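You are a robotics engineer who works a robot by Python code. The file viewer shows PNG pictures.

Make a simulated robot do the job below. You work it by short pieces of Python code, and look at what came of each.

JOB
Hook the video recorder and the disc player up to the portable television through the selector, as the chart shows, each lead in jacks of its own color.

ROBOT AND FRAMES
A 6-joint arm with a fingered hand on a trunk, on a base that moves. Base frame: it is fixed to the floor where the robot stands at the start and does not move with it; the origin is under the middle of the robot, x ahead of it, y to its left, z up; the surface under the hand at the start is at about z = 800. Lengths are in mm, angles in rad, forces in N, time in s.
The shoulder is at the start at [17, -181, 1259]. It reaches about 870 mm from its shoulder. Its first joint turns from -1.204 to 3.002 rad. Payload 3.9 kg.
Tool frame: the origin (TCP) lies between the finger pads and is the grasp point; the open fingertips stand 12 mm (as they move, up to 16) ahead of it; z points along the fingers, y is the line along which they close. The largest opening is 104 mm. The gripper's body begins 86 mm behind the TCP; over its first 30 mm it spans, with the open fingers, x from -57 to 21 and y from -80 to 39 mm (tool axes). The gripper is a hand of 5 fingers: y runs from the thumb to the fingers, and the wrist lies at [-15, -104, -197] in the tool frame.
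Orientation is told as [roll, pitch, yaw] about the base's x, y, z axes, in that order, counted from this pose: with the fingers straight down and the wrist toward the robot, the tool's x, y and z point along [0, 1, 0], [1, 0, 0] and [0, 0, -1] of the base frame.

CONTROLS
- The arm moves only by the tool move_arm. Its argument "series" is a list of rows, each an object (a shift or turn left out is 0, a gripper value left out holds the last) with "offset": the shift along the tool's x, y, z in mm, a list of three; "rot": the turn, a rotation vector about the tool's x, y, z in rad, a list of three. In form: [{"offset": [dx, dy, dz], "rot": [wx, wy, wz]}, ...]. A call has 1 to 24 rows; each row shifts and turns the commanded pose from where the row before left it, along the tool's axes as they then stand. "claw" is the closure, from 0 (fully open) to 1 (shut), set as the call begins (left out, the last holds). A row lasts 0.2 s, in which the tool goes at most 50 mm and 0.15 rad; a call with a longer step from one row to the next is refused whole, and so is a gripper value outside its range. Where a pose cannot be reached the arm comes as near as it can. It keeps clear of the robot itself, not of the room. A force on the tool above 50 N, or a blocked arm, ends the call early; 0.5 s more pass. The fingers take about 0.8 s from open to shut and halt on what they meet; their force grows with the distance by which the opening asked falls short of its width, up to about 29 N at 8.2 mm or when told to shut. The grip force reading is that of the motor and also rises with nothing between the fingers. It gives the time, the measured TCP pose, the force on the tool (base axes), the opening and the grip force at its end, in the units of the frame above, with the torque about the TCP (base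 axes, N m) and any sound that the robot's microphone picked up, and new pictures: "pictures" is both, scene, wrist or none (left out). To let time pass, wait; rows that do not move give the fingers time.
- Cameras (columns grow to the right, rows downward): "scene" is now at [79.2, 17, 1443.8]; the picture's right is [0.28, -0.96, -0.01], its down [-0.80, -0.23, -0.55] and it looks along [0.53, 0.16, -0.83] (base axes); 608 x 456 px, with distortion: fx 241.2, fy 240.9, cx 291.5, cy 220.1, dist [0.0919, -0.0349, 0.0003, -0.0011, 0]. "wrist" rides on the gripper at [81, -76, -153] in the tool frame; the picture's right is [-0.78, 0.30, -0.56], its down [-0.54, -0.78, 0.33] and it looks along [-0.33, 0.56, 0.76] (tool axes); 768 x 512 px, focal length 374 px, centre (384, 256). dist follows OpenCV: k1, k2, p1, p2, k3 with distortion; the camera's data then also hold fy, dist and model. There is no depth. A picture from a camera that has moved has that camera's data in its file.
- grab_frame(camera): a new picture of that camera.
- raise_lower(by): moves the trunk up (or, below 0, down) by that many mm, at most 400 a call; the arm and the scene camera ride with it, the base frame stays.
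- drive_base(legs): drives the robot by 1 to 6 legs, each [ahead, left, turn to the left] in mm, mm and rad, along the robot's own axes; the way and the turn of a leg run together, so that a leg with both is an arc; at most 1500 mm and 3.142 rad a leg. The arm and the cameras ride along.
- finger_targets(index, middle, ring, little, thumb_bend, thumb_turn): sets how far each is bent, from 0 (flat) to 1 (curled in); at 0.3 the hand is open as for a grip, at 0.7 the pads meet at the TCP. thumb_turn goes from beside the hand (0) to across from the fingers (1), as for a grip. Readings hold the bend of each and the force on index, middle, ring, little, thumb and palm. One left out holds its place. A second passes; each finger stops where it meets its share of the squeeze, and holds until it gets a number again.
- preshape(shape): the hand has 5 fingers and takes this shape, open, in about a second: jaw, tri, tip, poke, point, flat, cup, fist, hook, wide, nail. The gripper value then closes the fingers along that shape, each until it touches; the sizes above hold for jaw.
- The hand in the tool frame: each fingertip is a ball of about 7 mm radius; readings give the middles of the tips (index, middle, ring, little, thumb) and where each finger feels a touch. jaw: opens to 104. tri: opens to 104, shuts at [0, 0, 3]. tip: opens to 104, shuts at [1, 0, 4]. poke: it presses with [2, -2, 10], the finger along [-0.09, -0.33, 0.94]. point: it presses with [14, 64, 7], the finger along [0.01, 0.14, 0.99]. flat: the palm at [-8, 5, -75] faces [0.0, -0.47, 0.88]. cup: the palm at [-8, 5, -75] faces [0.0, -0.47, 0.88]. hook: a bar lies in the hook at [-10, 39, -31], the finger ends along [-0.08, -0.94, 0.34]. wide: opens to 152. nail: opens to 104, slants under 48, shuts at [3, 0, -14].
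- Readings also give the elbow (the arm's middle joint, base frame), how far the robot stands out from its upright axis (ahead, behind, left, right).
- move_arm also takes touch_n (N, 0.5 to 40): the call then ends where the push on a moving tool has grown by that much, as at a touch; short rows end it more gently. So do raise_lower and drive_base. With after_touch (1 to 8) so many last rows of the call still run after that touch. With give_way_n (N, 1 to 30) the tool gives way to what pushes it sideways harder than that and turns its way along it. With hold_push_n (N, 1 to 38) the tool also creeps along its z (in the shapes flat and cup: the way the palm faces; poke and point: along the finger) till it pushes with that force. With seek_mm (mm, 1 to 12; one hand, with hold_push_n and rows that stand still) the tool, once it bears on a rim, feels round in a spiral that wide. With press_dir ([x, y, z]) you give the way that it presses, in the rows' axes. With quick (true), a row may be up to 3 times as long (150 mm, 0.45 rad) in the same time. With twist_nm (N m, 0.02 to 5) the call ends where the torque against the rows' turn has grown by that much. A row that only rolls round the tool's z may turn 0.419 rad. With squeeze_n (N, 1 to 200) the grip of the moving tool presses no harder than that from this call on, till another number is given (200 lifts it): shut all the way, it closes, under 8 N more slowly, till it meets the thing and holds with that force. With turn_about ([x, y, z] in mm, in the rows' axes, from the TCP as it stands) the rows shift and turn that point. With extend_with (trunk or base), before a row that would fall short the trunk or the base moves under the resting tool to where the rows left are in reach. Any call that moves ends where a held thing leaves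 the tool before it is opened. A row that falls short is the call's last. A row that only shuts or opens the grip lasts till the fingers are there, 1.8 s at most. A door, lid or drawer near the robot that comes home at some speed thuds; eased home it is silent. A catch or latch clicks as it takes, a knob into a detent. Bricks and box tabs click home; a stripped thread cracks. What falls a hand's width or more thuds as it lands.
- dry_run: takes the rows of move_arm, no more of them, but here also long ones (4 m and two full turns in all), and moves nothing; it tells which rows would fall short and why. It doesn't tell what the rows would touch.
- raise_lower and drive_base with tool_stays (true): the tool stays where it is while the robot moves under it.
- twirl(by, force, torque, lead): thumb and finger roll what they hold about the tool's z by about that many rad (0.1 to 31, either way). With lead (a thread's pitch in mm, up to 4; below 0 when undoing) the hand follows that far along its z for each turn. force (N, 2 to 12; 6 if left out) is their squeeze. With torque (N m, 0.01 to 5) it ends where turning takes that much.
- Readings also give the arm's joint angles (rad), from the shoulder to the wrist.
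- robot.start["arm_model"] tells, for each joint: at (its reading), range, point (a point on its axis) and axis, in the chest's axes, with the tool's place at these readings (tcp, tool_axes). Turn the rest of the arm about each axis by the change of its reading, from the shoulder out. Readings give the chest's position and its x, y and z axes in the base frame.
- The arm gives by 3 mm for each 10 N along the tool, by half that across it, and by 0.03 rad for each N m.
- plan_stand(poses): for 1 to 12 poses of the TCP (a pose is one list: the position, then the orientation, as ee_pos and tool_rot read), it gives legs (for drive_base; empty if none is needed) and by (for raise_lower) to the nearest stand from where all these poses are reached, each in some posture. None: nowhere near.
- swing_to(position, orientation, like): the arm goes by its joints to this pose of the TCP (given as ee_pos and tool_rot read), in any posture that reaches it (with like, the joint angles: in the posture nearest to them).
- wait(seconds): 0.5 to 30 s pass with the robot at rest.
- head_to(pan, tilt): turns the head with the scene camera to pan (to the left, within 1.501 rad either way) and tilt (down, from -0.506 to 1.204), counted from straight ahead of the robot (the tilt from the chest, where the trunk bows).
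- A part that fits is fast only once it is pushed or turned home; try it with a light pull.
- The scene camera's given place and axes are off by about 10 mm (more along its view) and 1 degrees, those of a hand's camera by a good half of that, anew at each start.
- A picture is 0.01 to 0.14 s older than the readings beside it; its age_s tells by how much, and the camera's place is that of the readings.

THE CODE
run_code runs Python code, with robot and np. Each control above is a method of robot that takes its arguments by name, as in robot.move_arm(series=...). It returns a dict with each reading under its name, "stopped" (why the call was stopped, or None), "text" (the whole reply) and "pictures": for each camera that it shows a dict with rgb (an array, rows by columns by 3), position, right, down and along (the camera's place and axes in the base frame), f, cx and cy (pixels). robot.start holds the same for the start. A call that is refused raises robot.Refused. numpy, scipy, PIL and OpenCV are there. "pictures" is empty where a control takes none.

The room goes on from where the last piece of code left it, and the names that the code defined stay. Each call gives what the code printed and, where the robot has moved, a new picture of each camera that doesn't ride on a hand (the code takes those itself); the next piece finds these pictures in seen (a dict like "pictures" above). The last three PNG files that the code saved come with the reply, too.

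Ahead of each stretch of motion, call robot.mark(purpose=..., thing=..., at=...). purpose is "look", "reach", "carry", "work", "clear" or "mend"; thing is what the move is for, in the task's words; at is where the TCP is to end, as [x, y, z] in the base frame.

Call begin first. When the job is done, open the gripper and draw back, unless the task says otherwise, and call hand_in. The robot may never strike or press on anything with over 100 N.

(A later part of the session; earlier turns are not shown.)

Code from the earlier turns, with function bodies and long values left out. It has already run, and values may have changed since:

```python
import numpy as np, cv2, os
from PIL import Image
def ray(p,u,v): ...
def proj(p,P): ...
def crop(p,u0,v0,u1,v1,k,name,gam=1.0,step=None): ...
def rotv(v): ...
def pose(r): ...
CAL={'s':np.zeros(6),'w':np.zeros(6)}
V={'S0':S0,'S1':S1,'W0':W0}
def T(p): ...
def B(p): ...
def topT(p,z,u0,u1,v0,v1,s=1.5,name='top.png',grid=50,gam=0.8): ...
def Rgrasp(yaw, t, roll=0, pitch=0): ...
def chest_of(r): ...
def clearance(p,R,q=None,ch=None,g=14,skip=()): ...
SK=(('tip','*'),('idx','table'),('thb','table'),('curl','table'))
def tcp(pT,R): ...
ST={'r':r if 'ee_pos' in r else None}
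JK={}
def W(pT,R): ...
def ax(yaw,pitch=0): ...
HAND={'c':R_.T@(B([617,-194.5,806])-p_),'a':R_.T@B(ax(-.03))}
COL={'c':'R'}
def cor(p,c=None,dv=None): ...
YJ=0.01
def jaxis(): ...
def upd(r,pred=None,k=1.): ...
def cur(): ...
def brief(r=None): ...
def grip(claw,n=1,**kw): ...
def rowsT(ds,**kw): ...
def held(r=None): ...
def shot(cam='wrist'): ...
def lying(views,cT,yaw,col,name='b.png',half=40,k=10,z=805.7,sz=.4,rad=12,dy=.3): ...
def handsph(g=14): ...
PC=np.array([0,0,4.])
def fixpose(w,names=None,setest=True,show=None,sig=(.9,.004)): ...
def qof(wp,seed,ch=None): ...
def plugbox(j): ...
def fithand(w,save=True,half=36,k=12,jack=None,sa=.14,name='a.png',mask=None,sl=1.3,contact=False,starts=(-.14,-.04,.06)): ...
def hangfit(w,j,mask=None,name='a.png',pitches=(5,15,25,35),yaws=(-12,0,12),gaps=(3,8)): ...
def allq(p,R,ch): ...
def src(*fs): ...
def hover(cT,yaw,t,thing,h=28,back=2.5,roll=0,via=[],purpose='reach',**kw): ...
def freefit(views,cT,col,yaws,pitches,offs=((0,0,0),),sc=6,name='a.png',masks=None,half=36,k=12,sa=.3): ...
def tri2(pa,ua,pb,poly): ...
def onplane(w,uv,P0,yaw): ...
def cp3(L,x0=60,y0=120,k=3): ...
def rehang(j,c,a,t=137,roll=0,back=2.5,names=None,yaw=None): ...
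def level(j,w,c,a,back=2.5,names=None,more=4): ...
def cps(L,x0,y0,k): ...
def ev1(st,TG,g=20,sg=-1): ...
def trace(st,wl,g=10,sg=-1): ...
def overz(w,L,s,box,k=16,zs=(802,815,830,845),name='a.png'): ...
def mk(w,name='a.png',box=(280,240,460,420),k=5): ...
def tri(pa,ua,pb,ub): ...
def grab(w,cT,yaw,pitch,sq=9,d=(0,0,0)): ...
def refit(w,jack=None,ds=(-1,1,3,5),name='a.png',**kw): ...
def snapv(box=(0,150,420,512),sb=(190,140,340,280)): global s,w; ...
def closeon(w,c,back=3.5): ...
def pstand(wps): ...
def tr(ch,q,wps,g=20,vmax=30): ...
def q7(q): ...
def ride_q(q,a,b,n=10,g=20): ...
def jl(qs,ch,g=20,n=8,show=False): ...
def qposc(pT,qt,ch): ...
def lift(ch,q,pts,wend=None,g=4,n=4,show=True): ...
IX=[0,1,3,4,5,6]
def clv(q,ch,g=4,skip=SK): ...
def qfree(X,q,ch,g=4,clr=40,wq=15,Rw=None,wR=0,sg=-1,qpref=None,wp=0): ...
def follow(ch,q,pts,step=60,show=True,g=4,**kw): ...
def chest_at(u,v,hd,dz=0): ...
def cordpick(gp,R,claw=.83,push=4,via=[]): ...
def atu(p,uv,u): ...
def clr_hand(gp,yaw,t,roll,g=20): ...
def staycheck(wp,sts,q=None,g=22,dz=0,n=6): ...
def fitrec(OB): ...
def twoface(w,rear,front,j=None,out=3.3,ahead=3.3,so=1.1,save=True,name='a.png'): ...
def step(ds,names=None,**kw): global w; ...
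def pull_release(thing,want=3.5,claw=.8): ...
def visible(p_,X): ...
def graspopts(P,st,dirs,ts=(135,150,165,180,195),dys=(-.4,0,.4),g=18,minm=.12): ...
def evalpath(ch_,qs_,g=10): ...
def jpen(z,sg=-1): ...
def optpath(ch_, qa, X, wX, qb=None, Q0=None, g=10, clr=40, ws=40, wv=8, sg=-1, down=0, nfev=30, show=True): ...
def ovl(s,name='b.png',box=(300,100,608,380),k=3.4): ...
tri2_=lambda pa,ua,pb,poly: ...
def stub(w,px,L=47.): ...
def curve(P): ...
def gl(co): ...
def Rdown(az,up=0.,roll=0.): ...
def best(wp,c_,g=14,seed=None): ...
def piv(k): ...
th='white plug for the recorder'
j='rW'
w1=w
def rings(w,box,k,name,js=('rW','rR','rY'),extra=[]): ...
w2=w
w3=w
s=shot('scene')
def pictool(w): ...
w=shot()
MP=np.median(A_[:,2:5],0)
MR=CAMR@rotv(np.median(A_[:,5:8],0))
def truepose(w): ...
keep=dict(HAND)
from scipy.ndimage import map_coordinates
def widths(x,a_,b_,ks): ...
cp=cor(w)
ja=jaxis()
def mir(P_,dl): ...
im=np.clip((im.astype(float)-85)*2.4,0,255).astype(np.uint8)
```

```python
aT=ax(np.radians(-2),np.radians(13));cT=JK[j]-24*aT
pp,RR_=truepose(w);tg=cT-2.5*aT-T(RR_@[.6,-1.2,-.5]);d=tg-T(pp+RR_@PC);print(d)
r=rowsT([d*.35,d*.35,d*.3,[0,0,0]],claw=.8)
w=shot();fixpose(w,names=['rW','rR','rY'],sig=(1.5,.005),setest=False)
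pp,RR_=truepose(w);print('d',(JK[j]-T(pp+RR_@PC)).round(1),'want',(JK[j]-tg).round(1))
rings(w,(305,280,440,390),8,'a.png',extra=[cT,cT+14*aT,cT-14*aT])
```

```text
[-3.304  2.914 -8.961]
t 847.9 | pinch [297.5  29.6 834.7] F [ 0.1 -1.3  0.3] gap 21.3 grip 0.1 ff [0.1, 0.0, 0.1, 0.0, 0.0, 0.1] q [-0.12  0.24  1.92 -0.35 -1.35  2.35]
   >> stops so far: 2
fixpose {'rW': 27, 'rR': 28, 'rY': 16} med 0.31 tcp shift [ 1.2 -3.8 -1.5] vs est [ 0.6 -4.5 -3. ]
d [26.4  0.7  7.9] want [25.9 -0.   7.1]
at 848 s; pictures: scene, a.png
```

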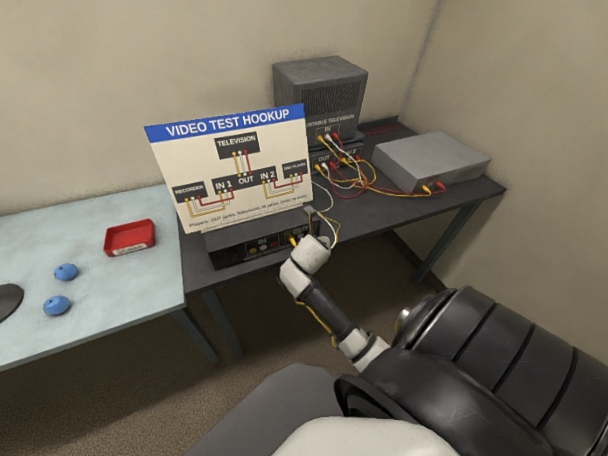

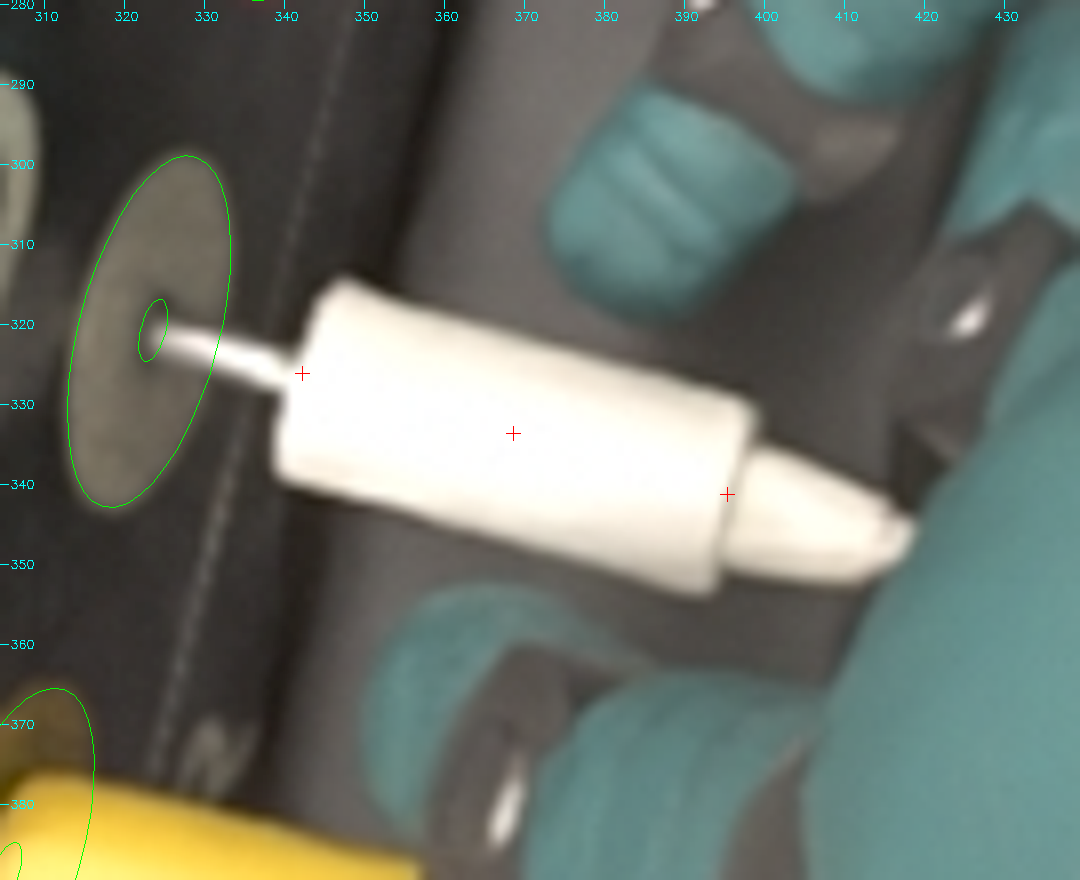

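```python
r=grip(1.0,n=2,squeeze_n=9);print(held(),r['fingertips'][0],r['fingertips'][4])
def stepA(ds,**kw):
    global w
    r=rowsT(ds+[[0,0,0]]*2,**kw);print('   mean',T(r['mean force']).round(1) if r.get('mean force') else None,r['fingertips'][0],r['fingertips'][4])
    if r['stopped']: ST['est']=pose(r)
    w=shot();fixpose(w,names=['rW','rR','rY'],sig=(1.5,.005),setest=False);pp,RR_=truepose(w);print('   d',(JK[j]-T(pp+RR_@PC)).round(1));rings(w,(305,280,440,390),8,'a.png');return r
if held():
    robot.mark(purpose='work',thing=th+', press home',at=tcp(JK[j]-15*ja,cur()[1]).tolist())
    r=stepA([[.3,0,2.2],[.5,0,2.2],[1.0,0,1.8],[1.5,0,0]],touch_n=4)
```

```text
t 849.7 | pinch [297.5  29.5 834.7] F [ 0.1 -0.5  1. ] gap 10.6 grip 8.8 ff [8.0, 0.1, 0.1, 0.0, 7.5, 0.1] q [-0.12  0.25  1.92 -0.35 -1.35  2.35]
   >> touch: [[1.6, 5.6, 3.7], -, -, -, [0.8, -6.4, 1.8]]
   >> stops so far: 2
True [1.0, 11.1, 3.9] [0.0, -12.4, 1.9]
t 851.3 | pinch [299.3  28.7 840.8] F [-1.7 -0.3 -1.8] gap 10.6 grip 8.9 ff [8.6, 0.1, 0.0, 0.1, 7.0, 0.1] q [-0.11  0.25  1.93 -0.34 -1.38  2.34]
   >> touch: [[0.6, 6.6, 2.1], -, -, -, [0.3, -5.9, 2.4]]
   >> stops so far: 2
   >> stopped in row 6: the force on the tool changed by as much as was asked; the commanded pose now lies on the row's line, as far along as the tool got
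   mean [-4.4 -0.8 -1.8] [1.0, 11.1, 3.9] [-0.4, -11.1, 1.4]
fixpose {'rW': 26, 'rR': 28, 'rY': 16} med 0.5 tcp shift [ 0.6 -3.2 -1.9] vs est [ 0.6 -3.2 -1.9]
   d [25.2  1.   2.2]
at 851 s; pictures: scene, a.png
```

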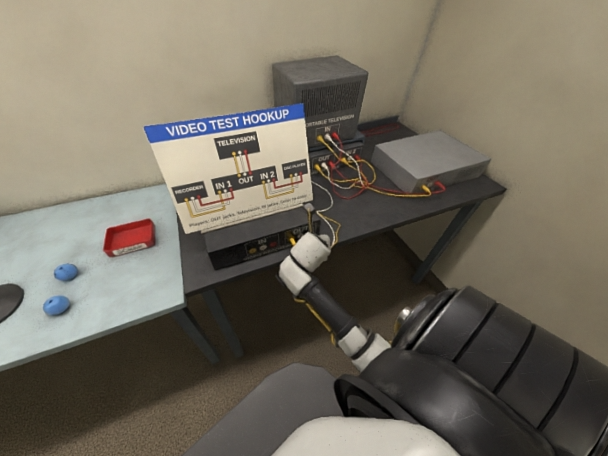

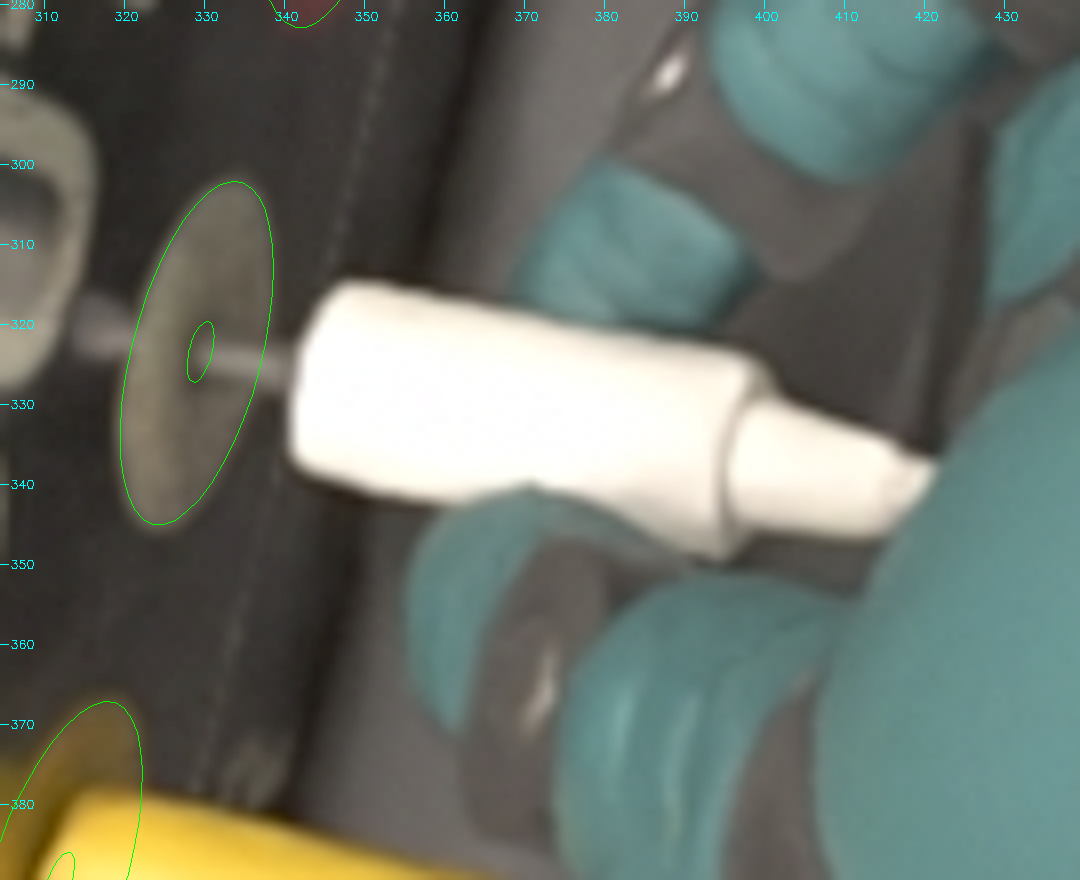

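```python
r=stepA([[1.,-.2,-1.6],[2.,0,-.3],[2.,0,0]],claw=1.0,squeeze_n=12)
```

```text
t 852.4 | pinch [302.3  28.8 837.9] F [-4.3 -0.3 -1.7] gap 9.7 grip 11.7 ff [10.8, 0.1, 0.1, 0.0, 9.7, 0.0] q [-0.1   0.25  1.92 -0.34 -1.37  2.34]
   >> touch: [[1.6, 6.0, 3.3], -, -, -, [-0.1, -6.2, 1.5]]
   >> stops so far: 2
   mean [-3.7 -0.8 -1. ] [1.6, 10.1, 4.0] [-0.4, -11.1, 1.4]
fixpose {'rW': 24, 'rR': 28, 'rY': 15} med 0.47 tcp shift [ 1.  -3.4 -0.5] vs est [-1.  -3.2 -1.5]
   d [21.8  1.2  3.8]
at 852 s; pictures: scene, a.png
```

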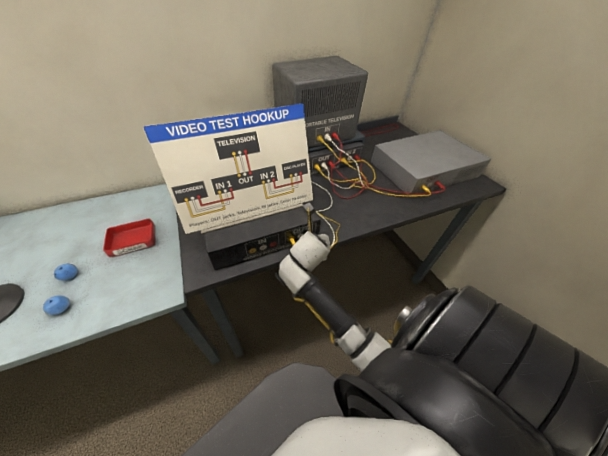

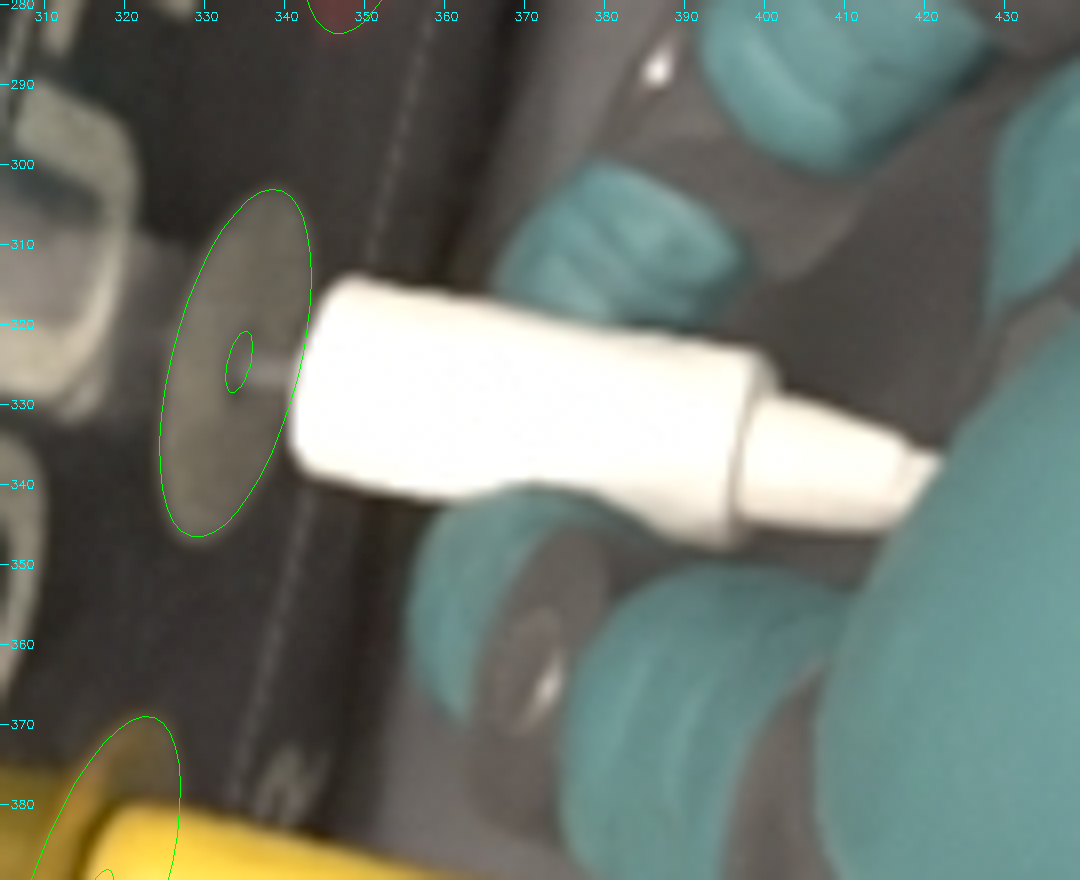

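```python
r=stepA([[2.8,0,-.4],[2.8,0,-.2],[2.8,0,0]],claw=1.0,squeeze_n=12)
```

```text
t 853.5 | pinch [307.5  27.6 838.8] F [-11.2   0.5  -2. ] gap 9.7 grip 12.2 ff [10.1, 0.1, 0.0, 0.0, 10.7, 0.1] q [-0.08  0.26  1.89 -0.33 -1.37  2.34]
   >> touch: [[1.6, 5.4, 3.3], -, -, -, [-2.5, -4.7, 1.3]]
   >> stops so far: 2
   mean [-11.1   0.5  -1. ] [1.2, 10.6, 3.8] [-2.7, -9.5, 1.7]
fixpose {'rW': 22, 'rR': 27, 'rY': 16} med 0.45 tcp shift [ 0.7 -2.9 -2.1] vs est [-4.5 -3.7 -1.5]
   d [17.   1.7  4.4]
at 854 s; pictures: scene, a.png
```

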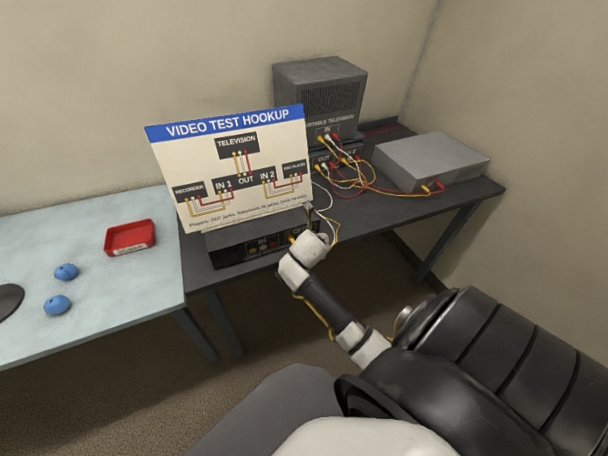

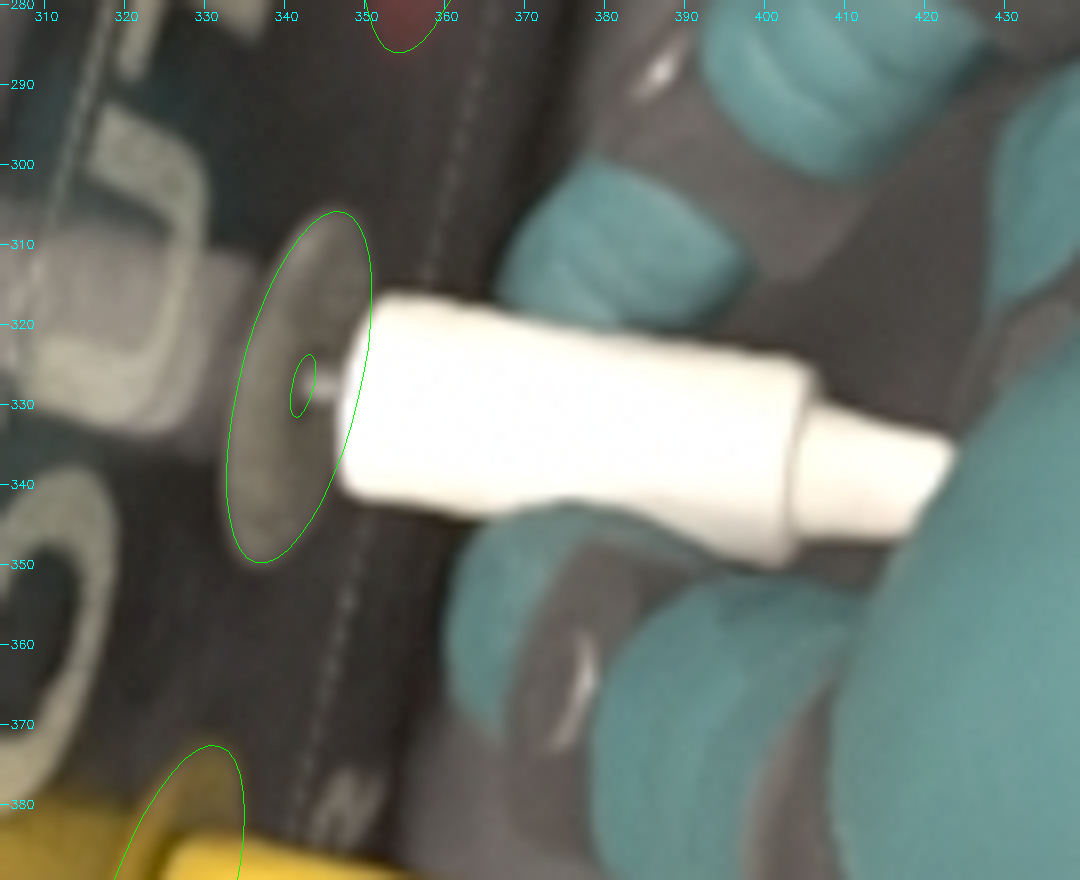

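```python
r=stepA([[0,1.2,0],[1.,1.,0],[1.5,0,0]],claw=1.0,squeeze_n=13)
```

```text
t 854.6 | pinch [308.   29.2 836.9] F [-14.1  -1.7  -1.3] gap 10.3 grip 13.0 ff [13.5, 0.1, 0.0, 0.0, 11.4, 0.1] q [-0.07  0.25  1.88 -0.34 -1.37  2.33]
   >> touch: [[3.3, 5.6, 2.7], -, -, -, [-2.0, -4.0, -0.2]]
   >> stops so far: 2
   mean [-13.1  -2.3  -1.3] [2.5, 10.3, 4.2] [-3.1, -8.7, 1.7]
fixpose {'rW': 21, 'rR': 24, 'rY': 16} med 0.45 tcp shift [ 1.5 -3.2 -0.9] vs est [-5.8 -4.7 -2.2]
   d [15.7  0.5  5.1]
at 855 s; pictures: scene, a.png
```

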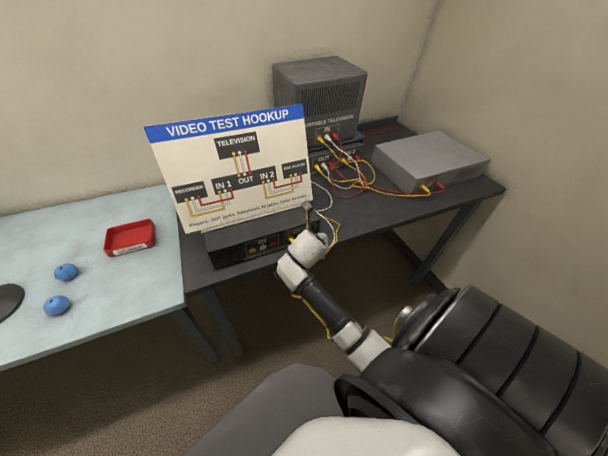

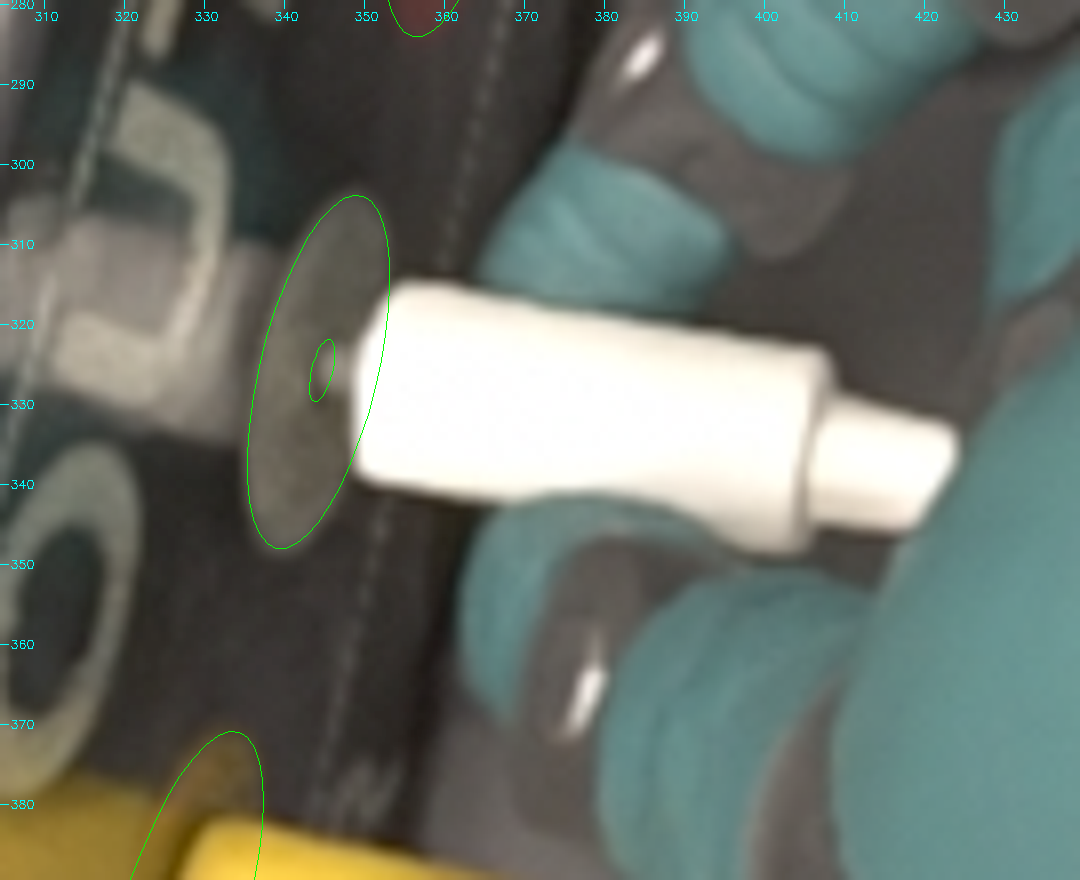

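```python
cp=cor(w);print(proj(cp,B(np.array([JK[j]-3.6*ja,JK[j]-31.3*ja]))).round(1))
print(widths(w,(352,327),(405,335),(.08,.15,.22,.8,.9)))
p1,R1=cur();pp,RR_=truepose(w);nn=np.cross(B(ja),R1[:,1]);nn/=np.linalg.norm(nn);nn*=np.sign(nn[2]);print(T(nn))
for an in(0,-6,-10):
    Rn=rotv(nn*np.radians(an))@RR_;pn=pp+RR_@PC-Rn@PC;q_=qof((pn,Rn),ST['r']['joint angles']);print(an,q_[IX].round(2),clearance(pn,Rn,q_,chest_of(ST['r']),12,SK)[:3])
```

```text
[[351.3 327.2]
 [404.1 338.6]]
[(0.08, -12.7, 12.5, 25.2), (0.15, -12.7, 12.7, 25.4), (0.22, -12.35, 12.6, 24.95), (0.8, -11.75, 11.0, 22.75), (0.9, -11.7, 13.95, 25.65)]
[ 0.003 -0.343  0.939]
0 [-0.08  0.27  1.87 -0.32 -1.36  2.35] [(10.0, 'thb', 'p_rY'), (19.0, 'idx', 'rec'), (68.0, 'palm', 'table')]
-6 [-0.02  0.23  1.84 -0.37 -1.45  2.38] [(10.0, 'thb', 'p_rY'), (20.0, 'thb', 'rec'), (71.0, 'palm', 'table')]
-10 [ 0.02  0.2   1.81 -0.4  -1.51  2.4 ] [(9.0, 'thb', 'p_rY'), (19.0, 'thb', 'rec'), (73.0, 'palm', 'table')]
at 855 s; pictures: none, as the robot has not moved
```

```python
p1,R1=cur();nt=R1.T@nn;n_=3
rows=[{'offset':(R1.T@B([.2,-.3,0])).tolist(),'rot':(nt*np.radians(-9)/n_).tolist()} for _ in range(n_)]+[{'offset':[0,0,0]}]*2
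r=robot.move_arm(series=rows,turn_about=[0,0,4],claw=1.0,squeeze_n=13)
Rn=rotv(nn*np.radians(-9))@R1;upd(r,(p1+R1@PC-Rn@PC+B([.6,-.9,0]),Rn),0.);brief();print(T(r['mean force']).round(1),r['fingertips'][0],r['fingertips'][4])
w=shot();fixpose(w,names=['rW','rR','rY'],sig=(1.5,.005),setest=False);pp,RR_=truepose(w);print('   d',(JK[j]-T(pp+RR_@PC)).round(1));rings(w,(305,280,440,390),8,'a.png',extra=[JK[j]-3*ja,JK[j]-31*ja])
```

```text
t 855.7 | pinch [313.4  29.9 837.3] F [-6.4 -1.2 -1.9] gap 10.4 grip 13.0 ff [12.3, 0.1, 0.0, 0.1, 10.5, 0.1] q [ 0.02  0.18  1.82 -0.42 -1.51  2.38]
   >> touch: [[2.8, 6.8, 3.1], -, -, -, [-2.1, -3.4, -0.1]]
   >> heard: snap
   >> stops so far: 2
[-6.6 -1.7 -2. ] [2.6, 11.6, 4.0] [-4.5, -8.7, 0.9]
fixpose {'rW': 14, 'rR': 25, 'rY': 9} med 0.44 tcp shift [-0.3 -2.8  0.2] vs est [-2.7 -2.6 -0.8]
   d [12.  -0.7  3.7]
at 856 s; pictures: scene, a.png
```

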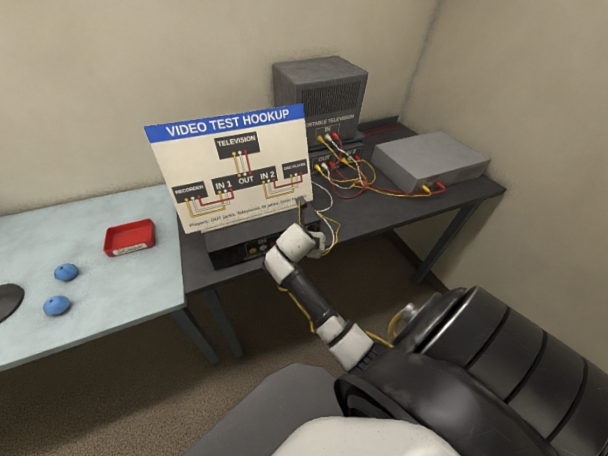

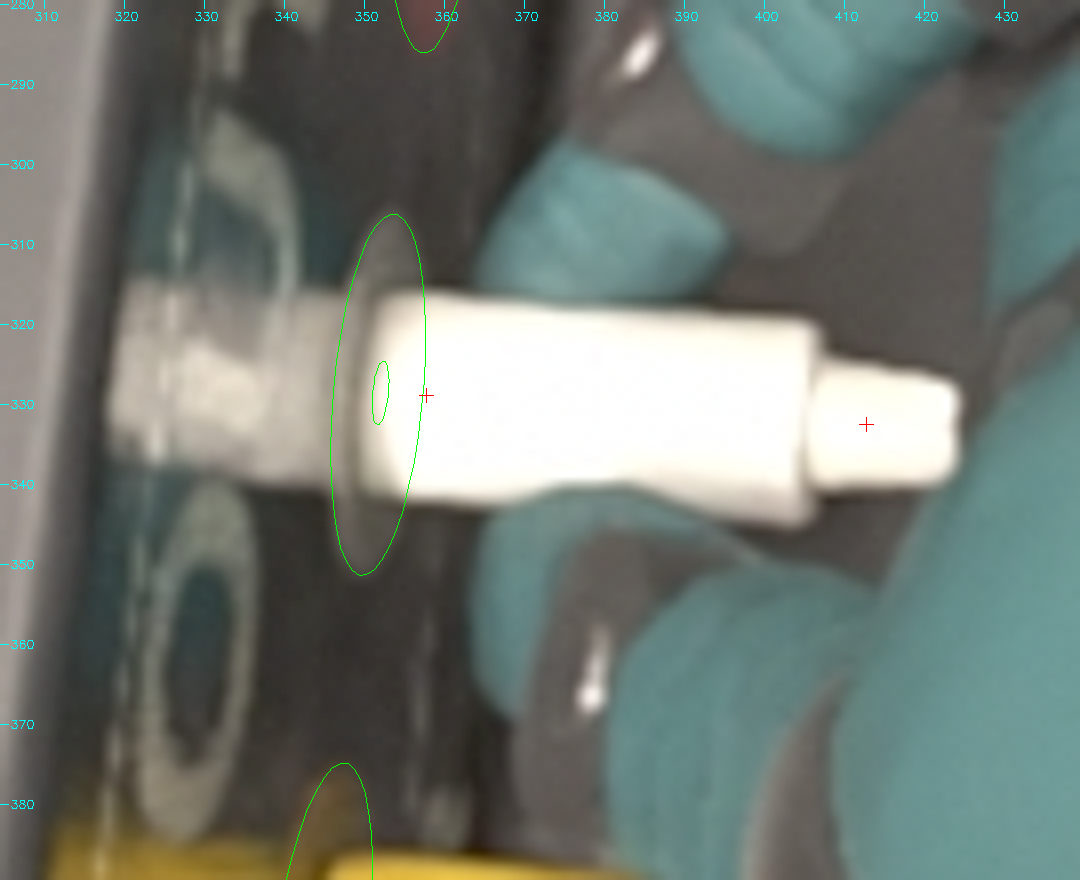

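```python
r=pull_release(th);plugbox('rW')
w=shot();fixpose(w,names=['rW','rR','rY'],sig=(1.5,.005),setest=False);rings(w,(285,270,450,420),6.5,'a.png',extra=[JK[j]-27.7*ja])
s=shot('scene');im=topT(s,804,420,720,-300,0,3,'b.png',gam=.7)
```

```text
t 856.8 | pinch [310.7  30.7 838.4] F [ 1.1 -1.2 -0.6] gap 9.5 grip 9.9 ff [5.8, 0.0, 0.1, 0.0, 5.0, 0.0] q [ 0.01  0.18  1.84 -0.42 -1.5   2.38]
   >> touch: [[1.9, 5.4, 1.6], -, -, -, [0.1, -5.0, 1.3]]
   >> stops so far: 2
PULL 1.1
Traceback (most recent call last):
  File "code555", line 1, in <module>
    r=pull_release(th);plugbox('rW')
  File "code472", line 5, in pull_release
    assert f>1.5 and held()
           ^^^^^^^^^^^^^^^^
AssertionError
at 857 s; pictures: scene
```

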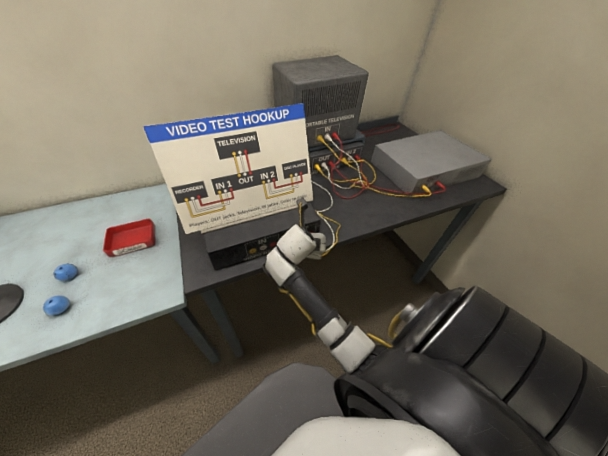

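```python
r=pull_release(th,want=4.2);plugbox('rW')
w=shot();fixpose(w,names=['rW','rR','rY'],sig=(1.5,.005),setest=False);rings(w,(285,270,450,420),6.5,'a.png',extra=[JK[j]-27.7*ja])
s=shot('scene');im=topT(s,804,420,720,-300,0,3,'b.png',gam=.7)
```

```text
t 858.0 | pinch [309.5  31.5 837.7] F [ 5.   0.3 -1.4] gap 5.9 grip 12.7 ff [10.8, 0.0, 0.0, 0.0, 10.6, 0.0] q [ 0.    0.18  1.84 -0.42 -1.5   2.38]
   >> touch: [[2.6, 6.2, 1.9], -, -, -, [1.0, -5.7, 1.1]]
   >> stops so far: 2
PULL 5.0
t 860.6 | pinch [308.9  30.3 838.9] F [0.  0.2 0.9] gap 21.0 grip 0.0 ff [0.0, 0.0, 0.1, 0.0, 0.0, 0.0] q [ 0.    0.18  1.84 -0.42 -1.51  2.38]
   >> stops so far: 2
fixpose {'rW': 18, 'rR': 19, 'rY': 16} med 0.48 tcp shift [ 0.1 -3.9 -1.9] vs est [-0.3 -4.9 -0.9]
at 861 s; pictures: scene, a.png, b.png
```

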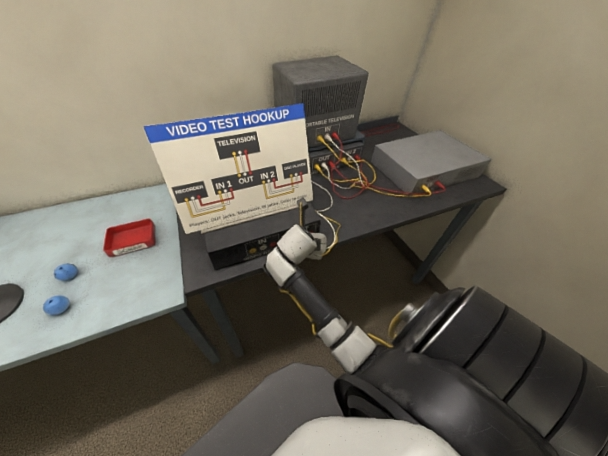

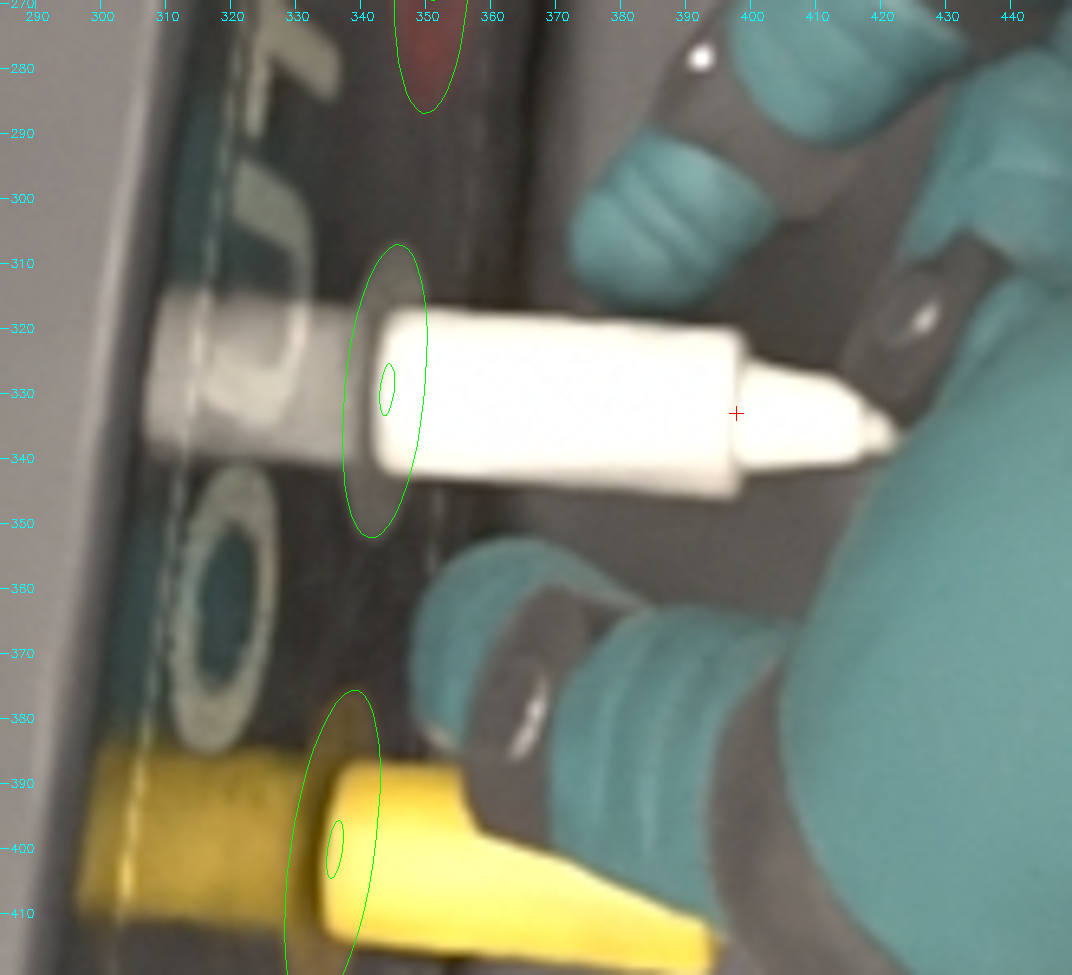

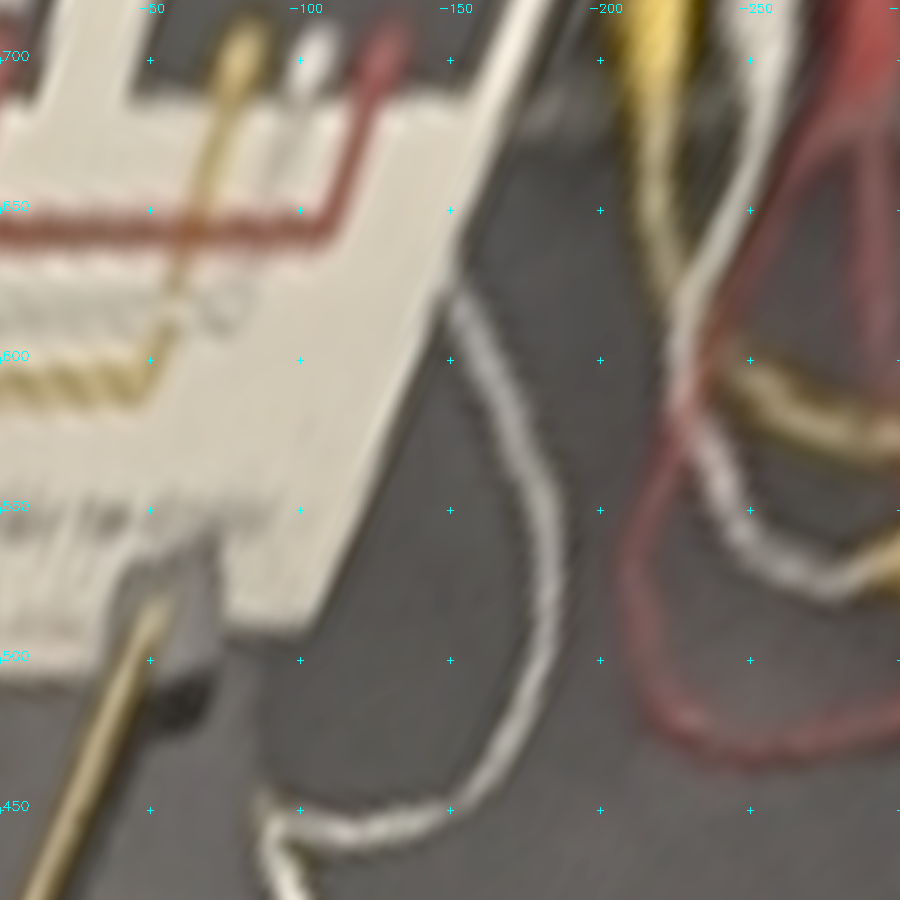

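```python
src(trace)
crop(V['W274'],340,0,768,260,2.7,'a.png',.8,step=20);crop(V['W277'],0,0,300,330,3.2,'b.png',.8,step=20)
print([ (n,T(V[n]['position']).round(0)) for n in('W268','W269','W271','W274','W277','W278')])
```

```text
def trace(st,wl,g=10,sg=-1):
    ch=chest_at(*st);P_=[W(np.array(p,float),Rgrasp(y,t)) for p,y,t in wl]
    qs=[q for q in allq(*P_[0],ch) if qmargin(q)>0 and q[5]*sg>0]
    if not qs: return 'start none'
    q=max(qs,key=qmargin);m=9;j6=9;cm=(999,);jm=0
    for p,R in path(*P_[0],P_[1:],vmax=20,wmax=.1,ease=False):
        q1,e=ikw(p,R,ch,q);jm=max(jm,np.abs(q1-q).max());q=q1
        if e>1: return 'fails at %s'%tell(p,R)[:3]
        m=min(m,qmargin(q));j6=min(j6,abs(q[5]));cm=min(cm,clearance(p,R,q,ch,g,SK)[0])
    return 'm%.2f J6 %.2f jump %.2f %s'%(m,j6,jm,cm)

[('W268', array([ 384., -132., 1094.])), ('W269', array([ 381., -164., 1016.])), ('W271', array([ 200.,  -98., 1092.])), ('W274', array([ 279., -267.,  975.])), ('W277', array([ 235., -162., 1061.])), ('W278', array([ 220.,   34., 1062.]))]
at 861 s; pictures: a.png, b.png
```

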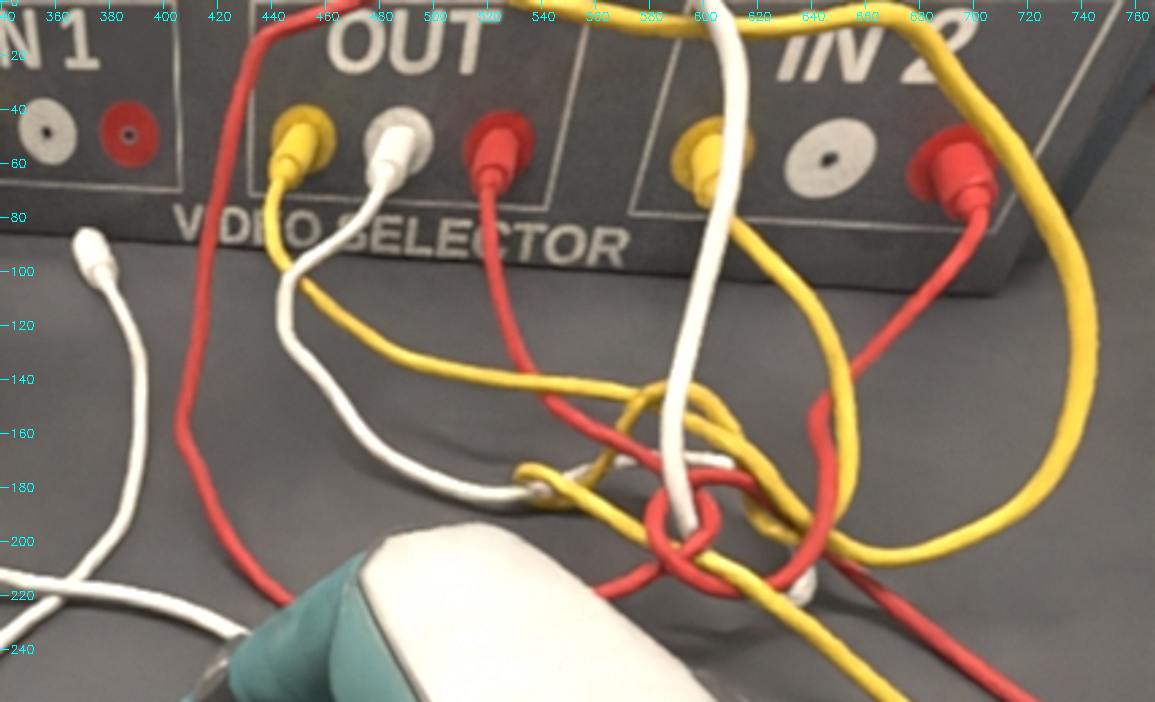

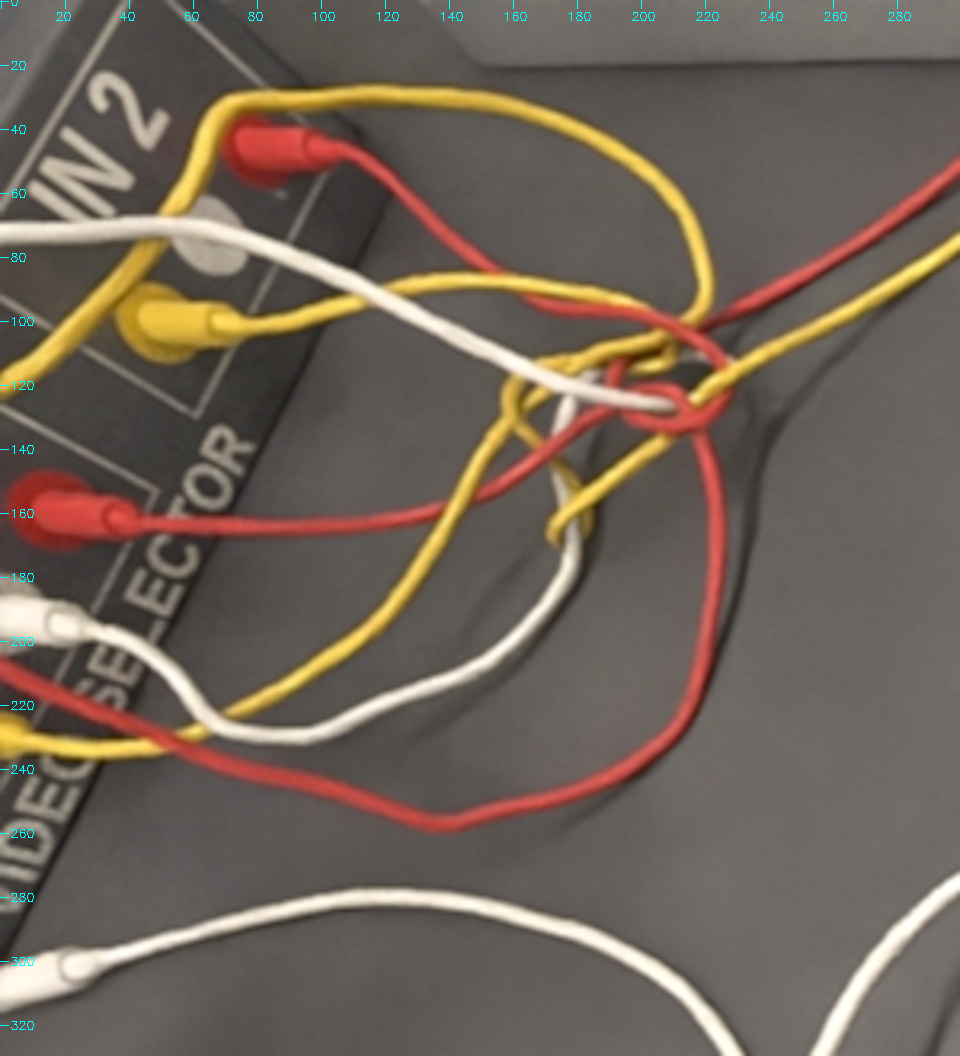

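```python
def tripoly(pa,A,pb,Bp):
    ca,cb=cor(pa),cor(pb);Bp=np.array(Bp,float);D=np.vstack([np.linspace(a,b,30) for a,b in zip(Bp[:-1],Bp[1:])]);rb=[ray(cb,*x) for x in D];out=[]
    for x in A:
        o1,d1=ray(ca,*x);bst=[]
        for o2,d2 in rb:
            t_=np.linalg.lstsq(np.c_[d1,-d2],o2-o1,rcond=None)[0];X1=o1+d1*t_[0];g_=np.linalg.norm(X1-o2-d2*t_[1])
            if 795<X1[2]<1000 and T(X1)[0]<700: bst.append((g_,T(X1)))
        g_,X1=min(bst,key=lambda z:z[0]);out.append(np.r_[X1,g_])
    return np.array(out).round(0)
a_,b_=V['W274'],V['W277']
print(tripoly(a_,[(472,0),(437,13),(428,35),(420,70),(414,110),(407,157),(418,192),(440,219)],b_,[(-60,185),(0,208),(40,225),(75,239),(105,247),(138,257),(175,249),(205,235),(217,215),(223,170)]))
print(tripoly(a_,[(605,0),(613,25),(610,70),(598,120),(588,160),(593,195)],b_,[(0,73),(60,71),(110,90),(165,118),(210,127)]))
print(tripoly(a_,[(530,0),(590,10),(670,4),(710,55),(735,100),(740,140),(720,185),(665,206)],b_,[(-30,140),(0,121),(45,75),(70,33),(120,29),(170,37),(212,65),(220,95)]))
print(tripoly(a_,[(476,76),(448,100),(444,118),(462,145),(490,175),(525,183)],b_,[(28,196),(50,207),(68,227),(95,230),(150,207),(178,175)]))
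cA,yA=lying([V['W274']],(637,-128),.55,'W',rad=20,dy=.4)
```

```text
[[ 655. -211.  887.    1.]
 [ 571. -201.  900.    0.]
 [ 556. -198.  891.    0.]
 [ 544. -196.  872.    0.]
 [ 531. -195.  850.    0.]
 [ 508. -196.  825.    0.]
 [ 404. -234.  878.    0.]
 [ 475. -229.  800.    2.]]
[[ 569. -303.  908.    0.]
 [ 560. -310.  897.    0.]
 [ 547. -315.  877.    0.]
 [ 527. -314.  855.    0.]
 [ 496. -311.  846.    0.]
 [ 486. -319.  829.    1.]]
[[ 365. -267.  958.    0.]
 [ 384. -280.  951.    0.]
 [ 459. -312.  934.    0.]
 [ 510. -348.  900.    0.]
 [ 540. -381.  867.    0.]
 [ 547. -399.  840.    0.]
 [ 522. -392.  823.    0.]
 [ 509. -366.  811.    2.]]
[[ 628. -224.  836.    0.]
 [ 590. -207.  831.    0.]
 [ 565. -210.  827.    0.]
 [ 452. -244.  874.    0.]
 [ 539. -254.  797.    7.]
 [ 536. -281.  795.    2.]]
lying [ 640.2 -119.3  805.9] yaw 0.539 pitch -0.03 n [52]
at 861 s; pictures: b.png
```

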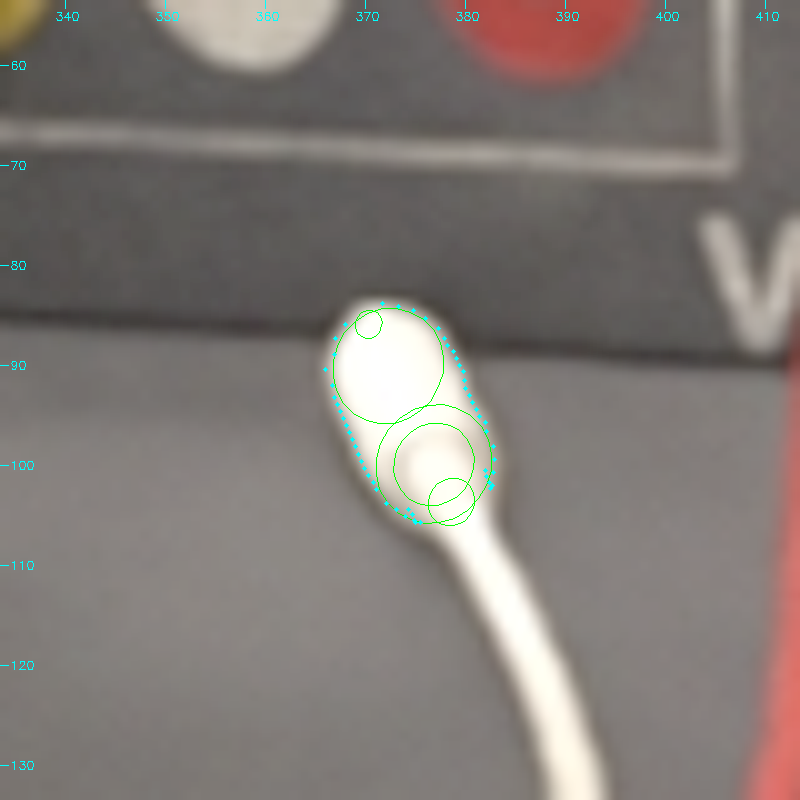

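```python
def dens(P_): P_=np.array(P_,float);return np.vstack([np.linspace(a,b,6) for a,b in zip(P_[:-1],P_[1:])])
CORD={'red1':dens([(664,-279,957),(630,-268,945),(600,-230,915),(571,-201,900),(556,-198,891),(544,-196,872),(531,-195,850),(508,-196,825),(470,-235,810)]),
 'tvW':dens([(664,-245,957),(620,-265,945),(569,-303,908),(547,-315,877),(527,-314,855),(496,-311,846),(486,-319,829)]),
 'tvY':dens([(664,-211,957),(615,-240,930),(580,-300,905),(545,-350,895),(540,-381,867),(547,-399,840),(522,-392,823)]),
 'oW':dens([(634,-226,842),(590,-207,831),(565,-210,827),(535,-250,810)]),'oY':dens([(634,-193,842),(600,-205,825),(575,-250,812)])}
def cordclr(p,R,g=18):
    c,rad,nm=handsph(g);Pw=T(p+c@R.T);o=[]
    for k,C in CORD.items():
        D=np.linalg.norm(Pw[:,None]-C[None],axis=2).min(1)-np.array(rad)-2;i=D.argmin();o.append((round(float(D[i])),nm[i],k))
    return sorted(o)[0]
stI=(-18,1,.3);chI=chest_at(*stI)
for yw in(.54,.3,.1):
  for ro in(0,-12,-25):
    wp=W(cA-2.8*ax(yA)+[0,0,1],Rgrasp(yw,133,ro));qs=[q_ for q_ in allq(*wp,chI) if q_[5]<0]
    print(yw,ro,cordclr(*wp),clearance(*wp,qs[0] if qs else None,chI,22,SK)[:2],qs[0][IX].round(2) if qs else None)
for ro in(-10,0,10):
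    wp=W(JK['i1W']-[15,0,0],Rgrasp(YJ,136,ro));qs=[q_ for q_ in allq(*wp,chI) if q_[5]<0]
    print('ins',ro,cordclr(*wp,12),clearance(*wp,qs[0] if qs else None,chI,12,SK)[:3],qs[0][IX].round(2) if qs else None)
```

```text
0.54 0 (-33, 'flange', 'red1') [(12.0, 'thb', 'p_oY'), (27.0, 'thb', 'sel')] [ 0.55  0.46  1.05  1.36 -1.34 -2.41]
0.54 -12 (-17, 'flange', 'red1') [(19.0, 'thb', 'p_oY'), (29.0, 'curl', 'p_i1Y')] [ 0.46  0.42  1.26  1.13 -1.29 -2.35]
0.54 -25 (1, 'flange', 'red1') [(26.0, 'curl', 'p_i1Y'), (26.0, 'palm', 'rec')] [ 0.4   0.34  1.41  0.85 -1.27 -2.33]
0.3 0 (-27, 'flange', 'red1') [(21.0, 'thb', 'p_oY'), (25.0, 'curl', 'p_i1Y')] [ 0.38  0.45  1.32  1.26 -1.11 -2.12]
0.3 -12 (-6, 'flange', 'red1') [(21.0, 'curl', 'p_i1Y'), (28.0, 'thb', 'p_oY')] [ 0.36  0.37  1.42  0.96 -1.14 -2.07]
0.3 -25 (18, 'flange', 'red1') [(14.0, 'palm', 'rec'), (16.0, 'curl', 'p_i1Y')] [ 0.35  0.27  1.48  0.63 -1.17 -2.07]
0.1 0 (-15, 'flange', 'red1') [(18.0, 'curl', 'p_i1Y'), (30.0, 'cam', 'table')] [ 0.29  0.4   1.45  1.06 -0.96 -1.87]
0.1 -12 (8, 'flange', 'red1') [(14.0, 'curl', 'p_i1Y'), (23.0, 'palm', 'rec')] [ 0.31  0.3   1.5   0.74 -1.04 -1.83]
0.1 -25 (33, 'flange', 'red1') [(-0.0, 'hub', 'chart'), (6.0, 'palm', 'rec')] [ 0.33  0.19  1.5   0.42 -1.11 -1.85]
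ins -10 (55, 'flange', 'red1') [(-2.0, 'idx', 'p_i1Y'), (-1.0, 'idx', 'rec'), (9.0, 'hub', 'chart')] [ 0.41  0.22  1.49  0.59 -1.12 -1.66]
ins 0 (35, 'flange', 'red1') [(1.0, 'idx', 'p_i1Y'), (7.0, 'idx', 'rec'), (11.0, 'curl', 'sel')] [ 0.38  0.3   1.48  0.83 -1.03 -1.65]
ins 10 (15, 'flange', 'red1') [(5.0, 'idx', 'p_i1Y'), (10.0, 'curl', 'sel'), (16.0, 'idx', 'rec')] [ 0.36  0.38  1.44  1.1  -0.94 -1.7 ]
at 861 s; pictures: none, as the robot has not moved
```

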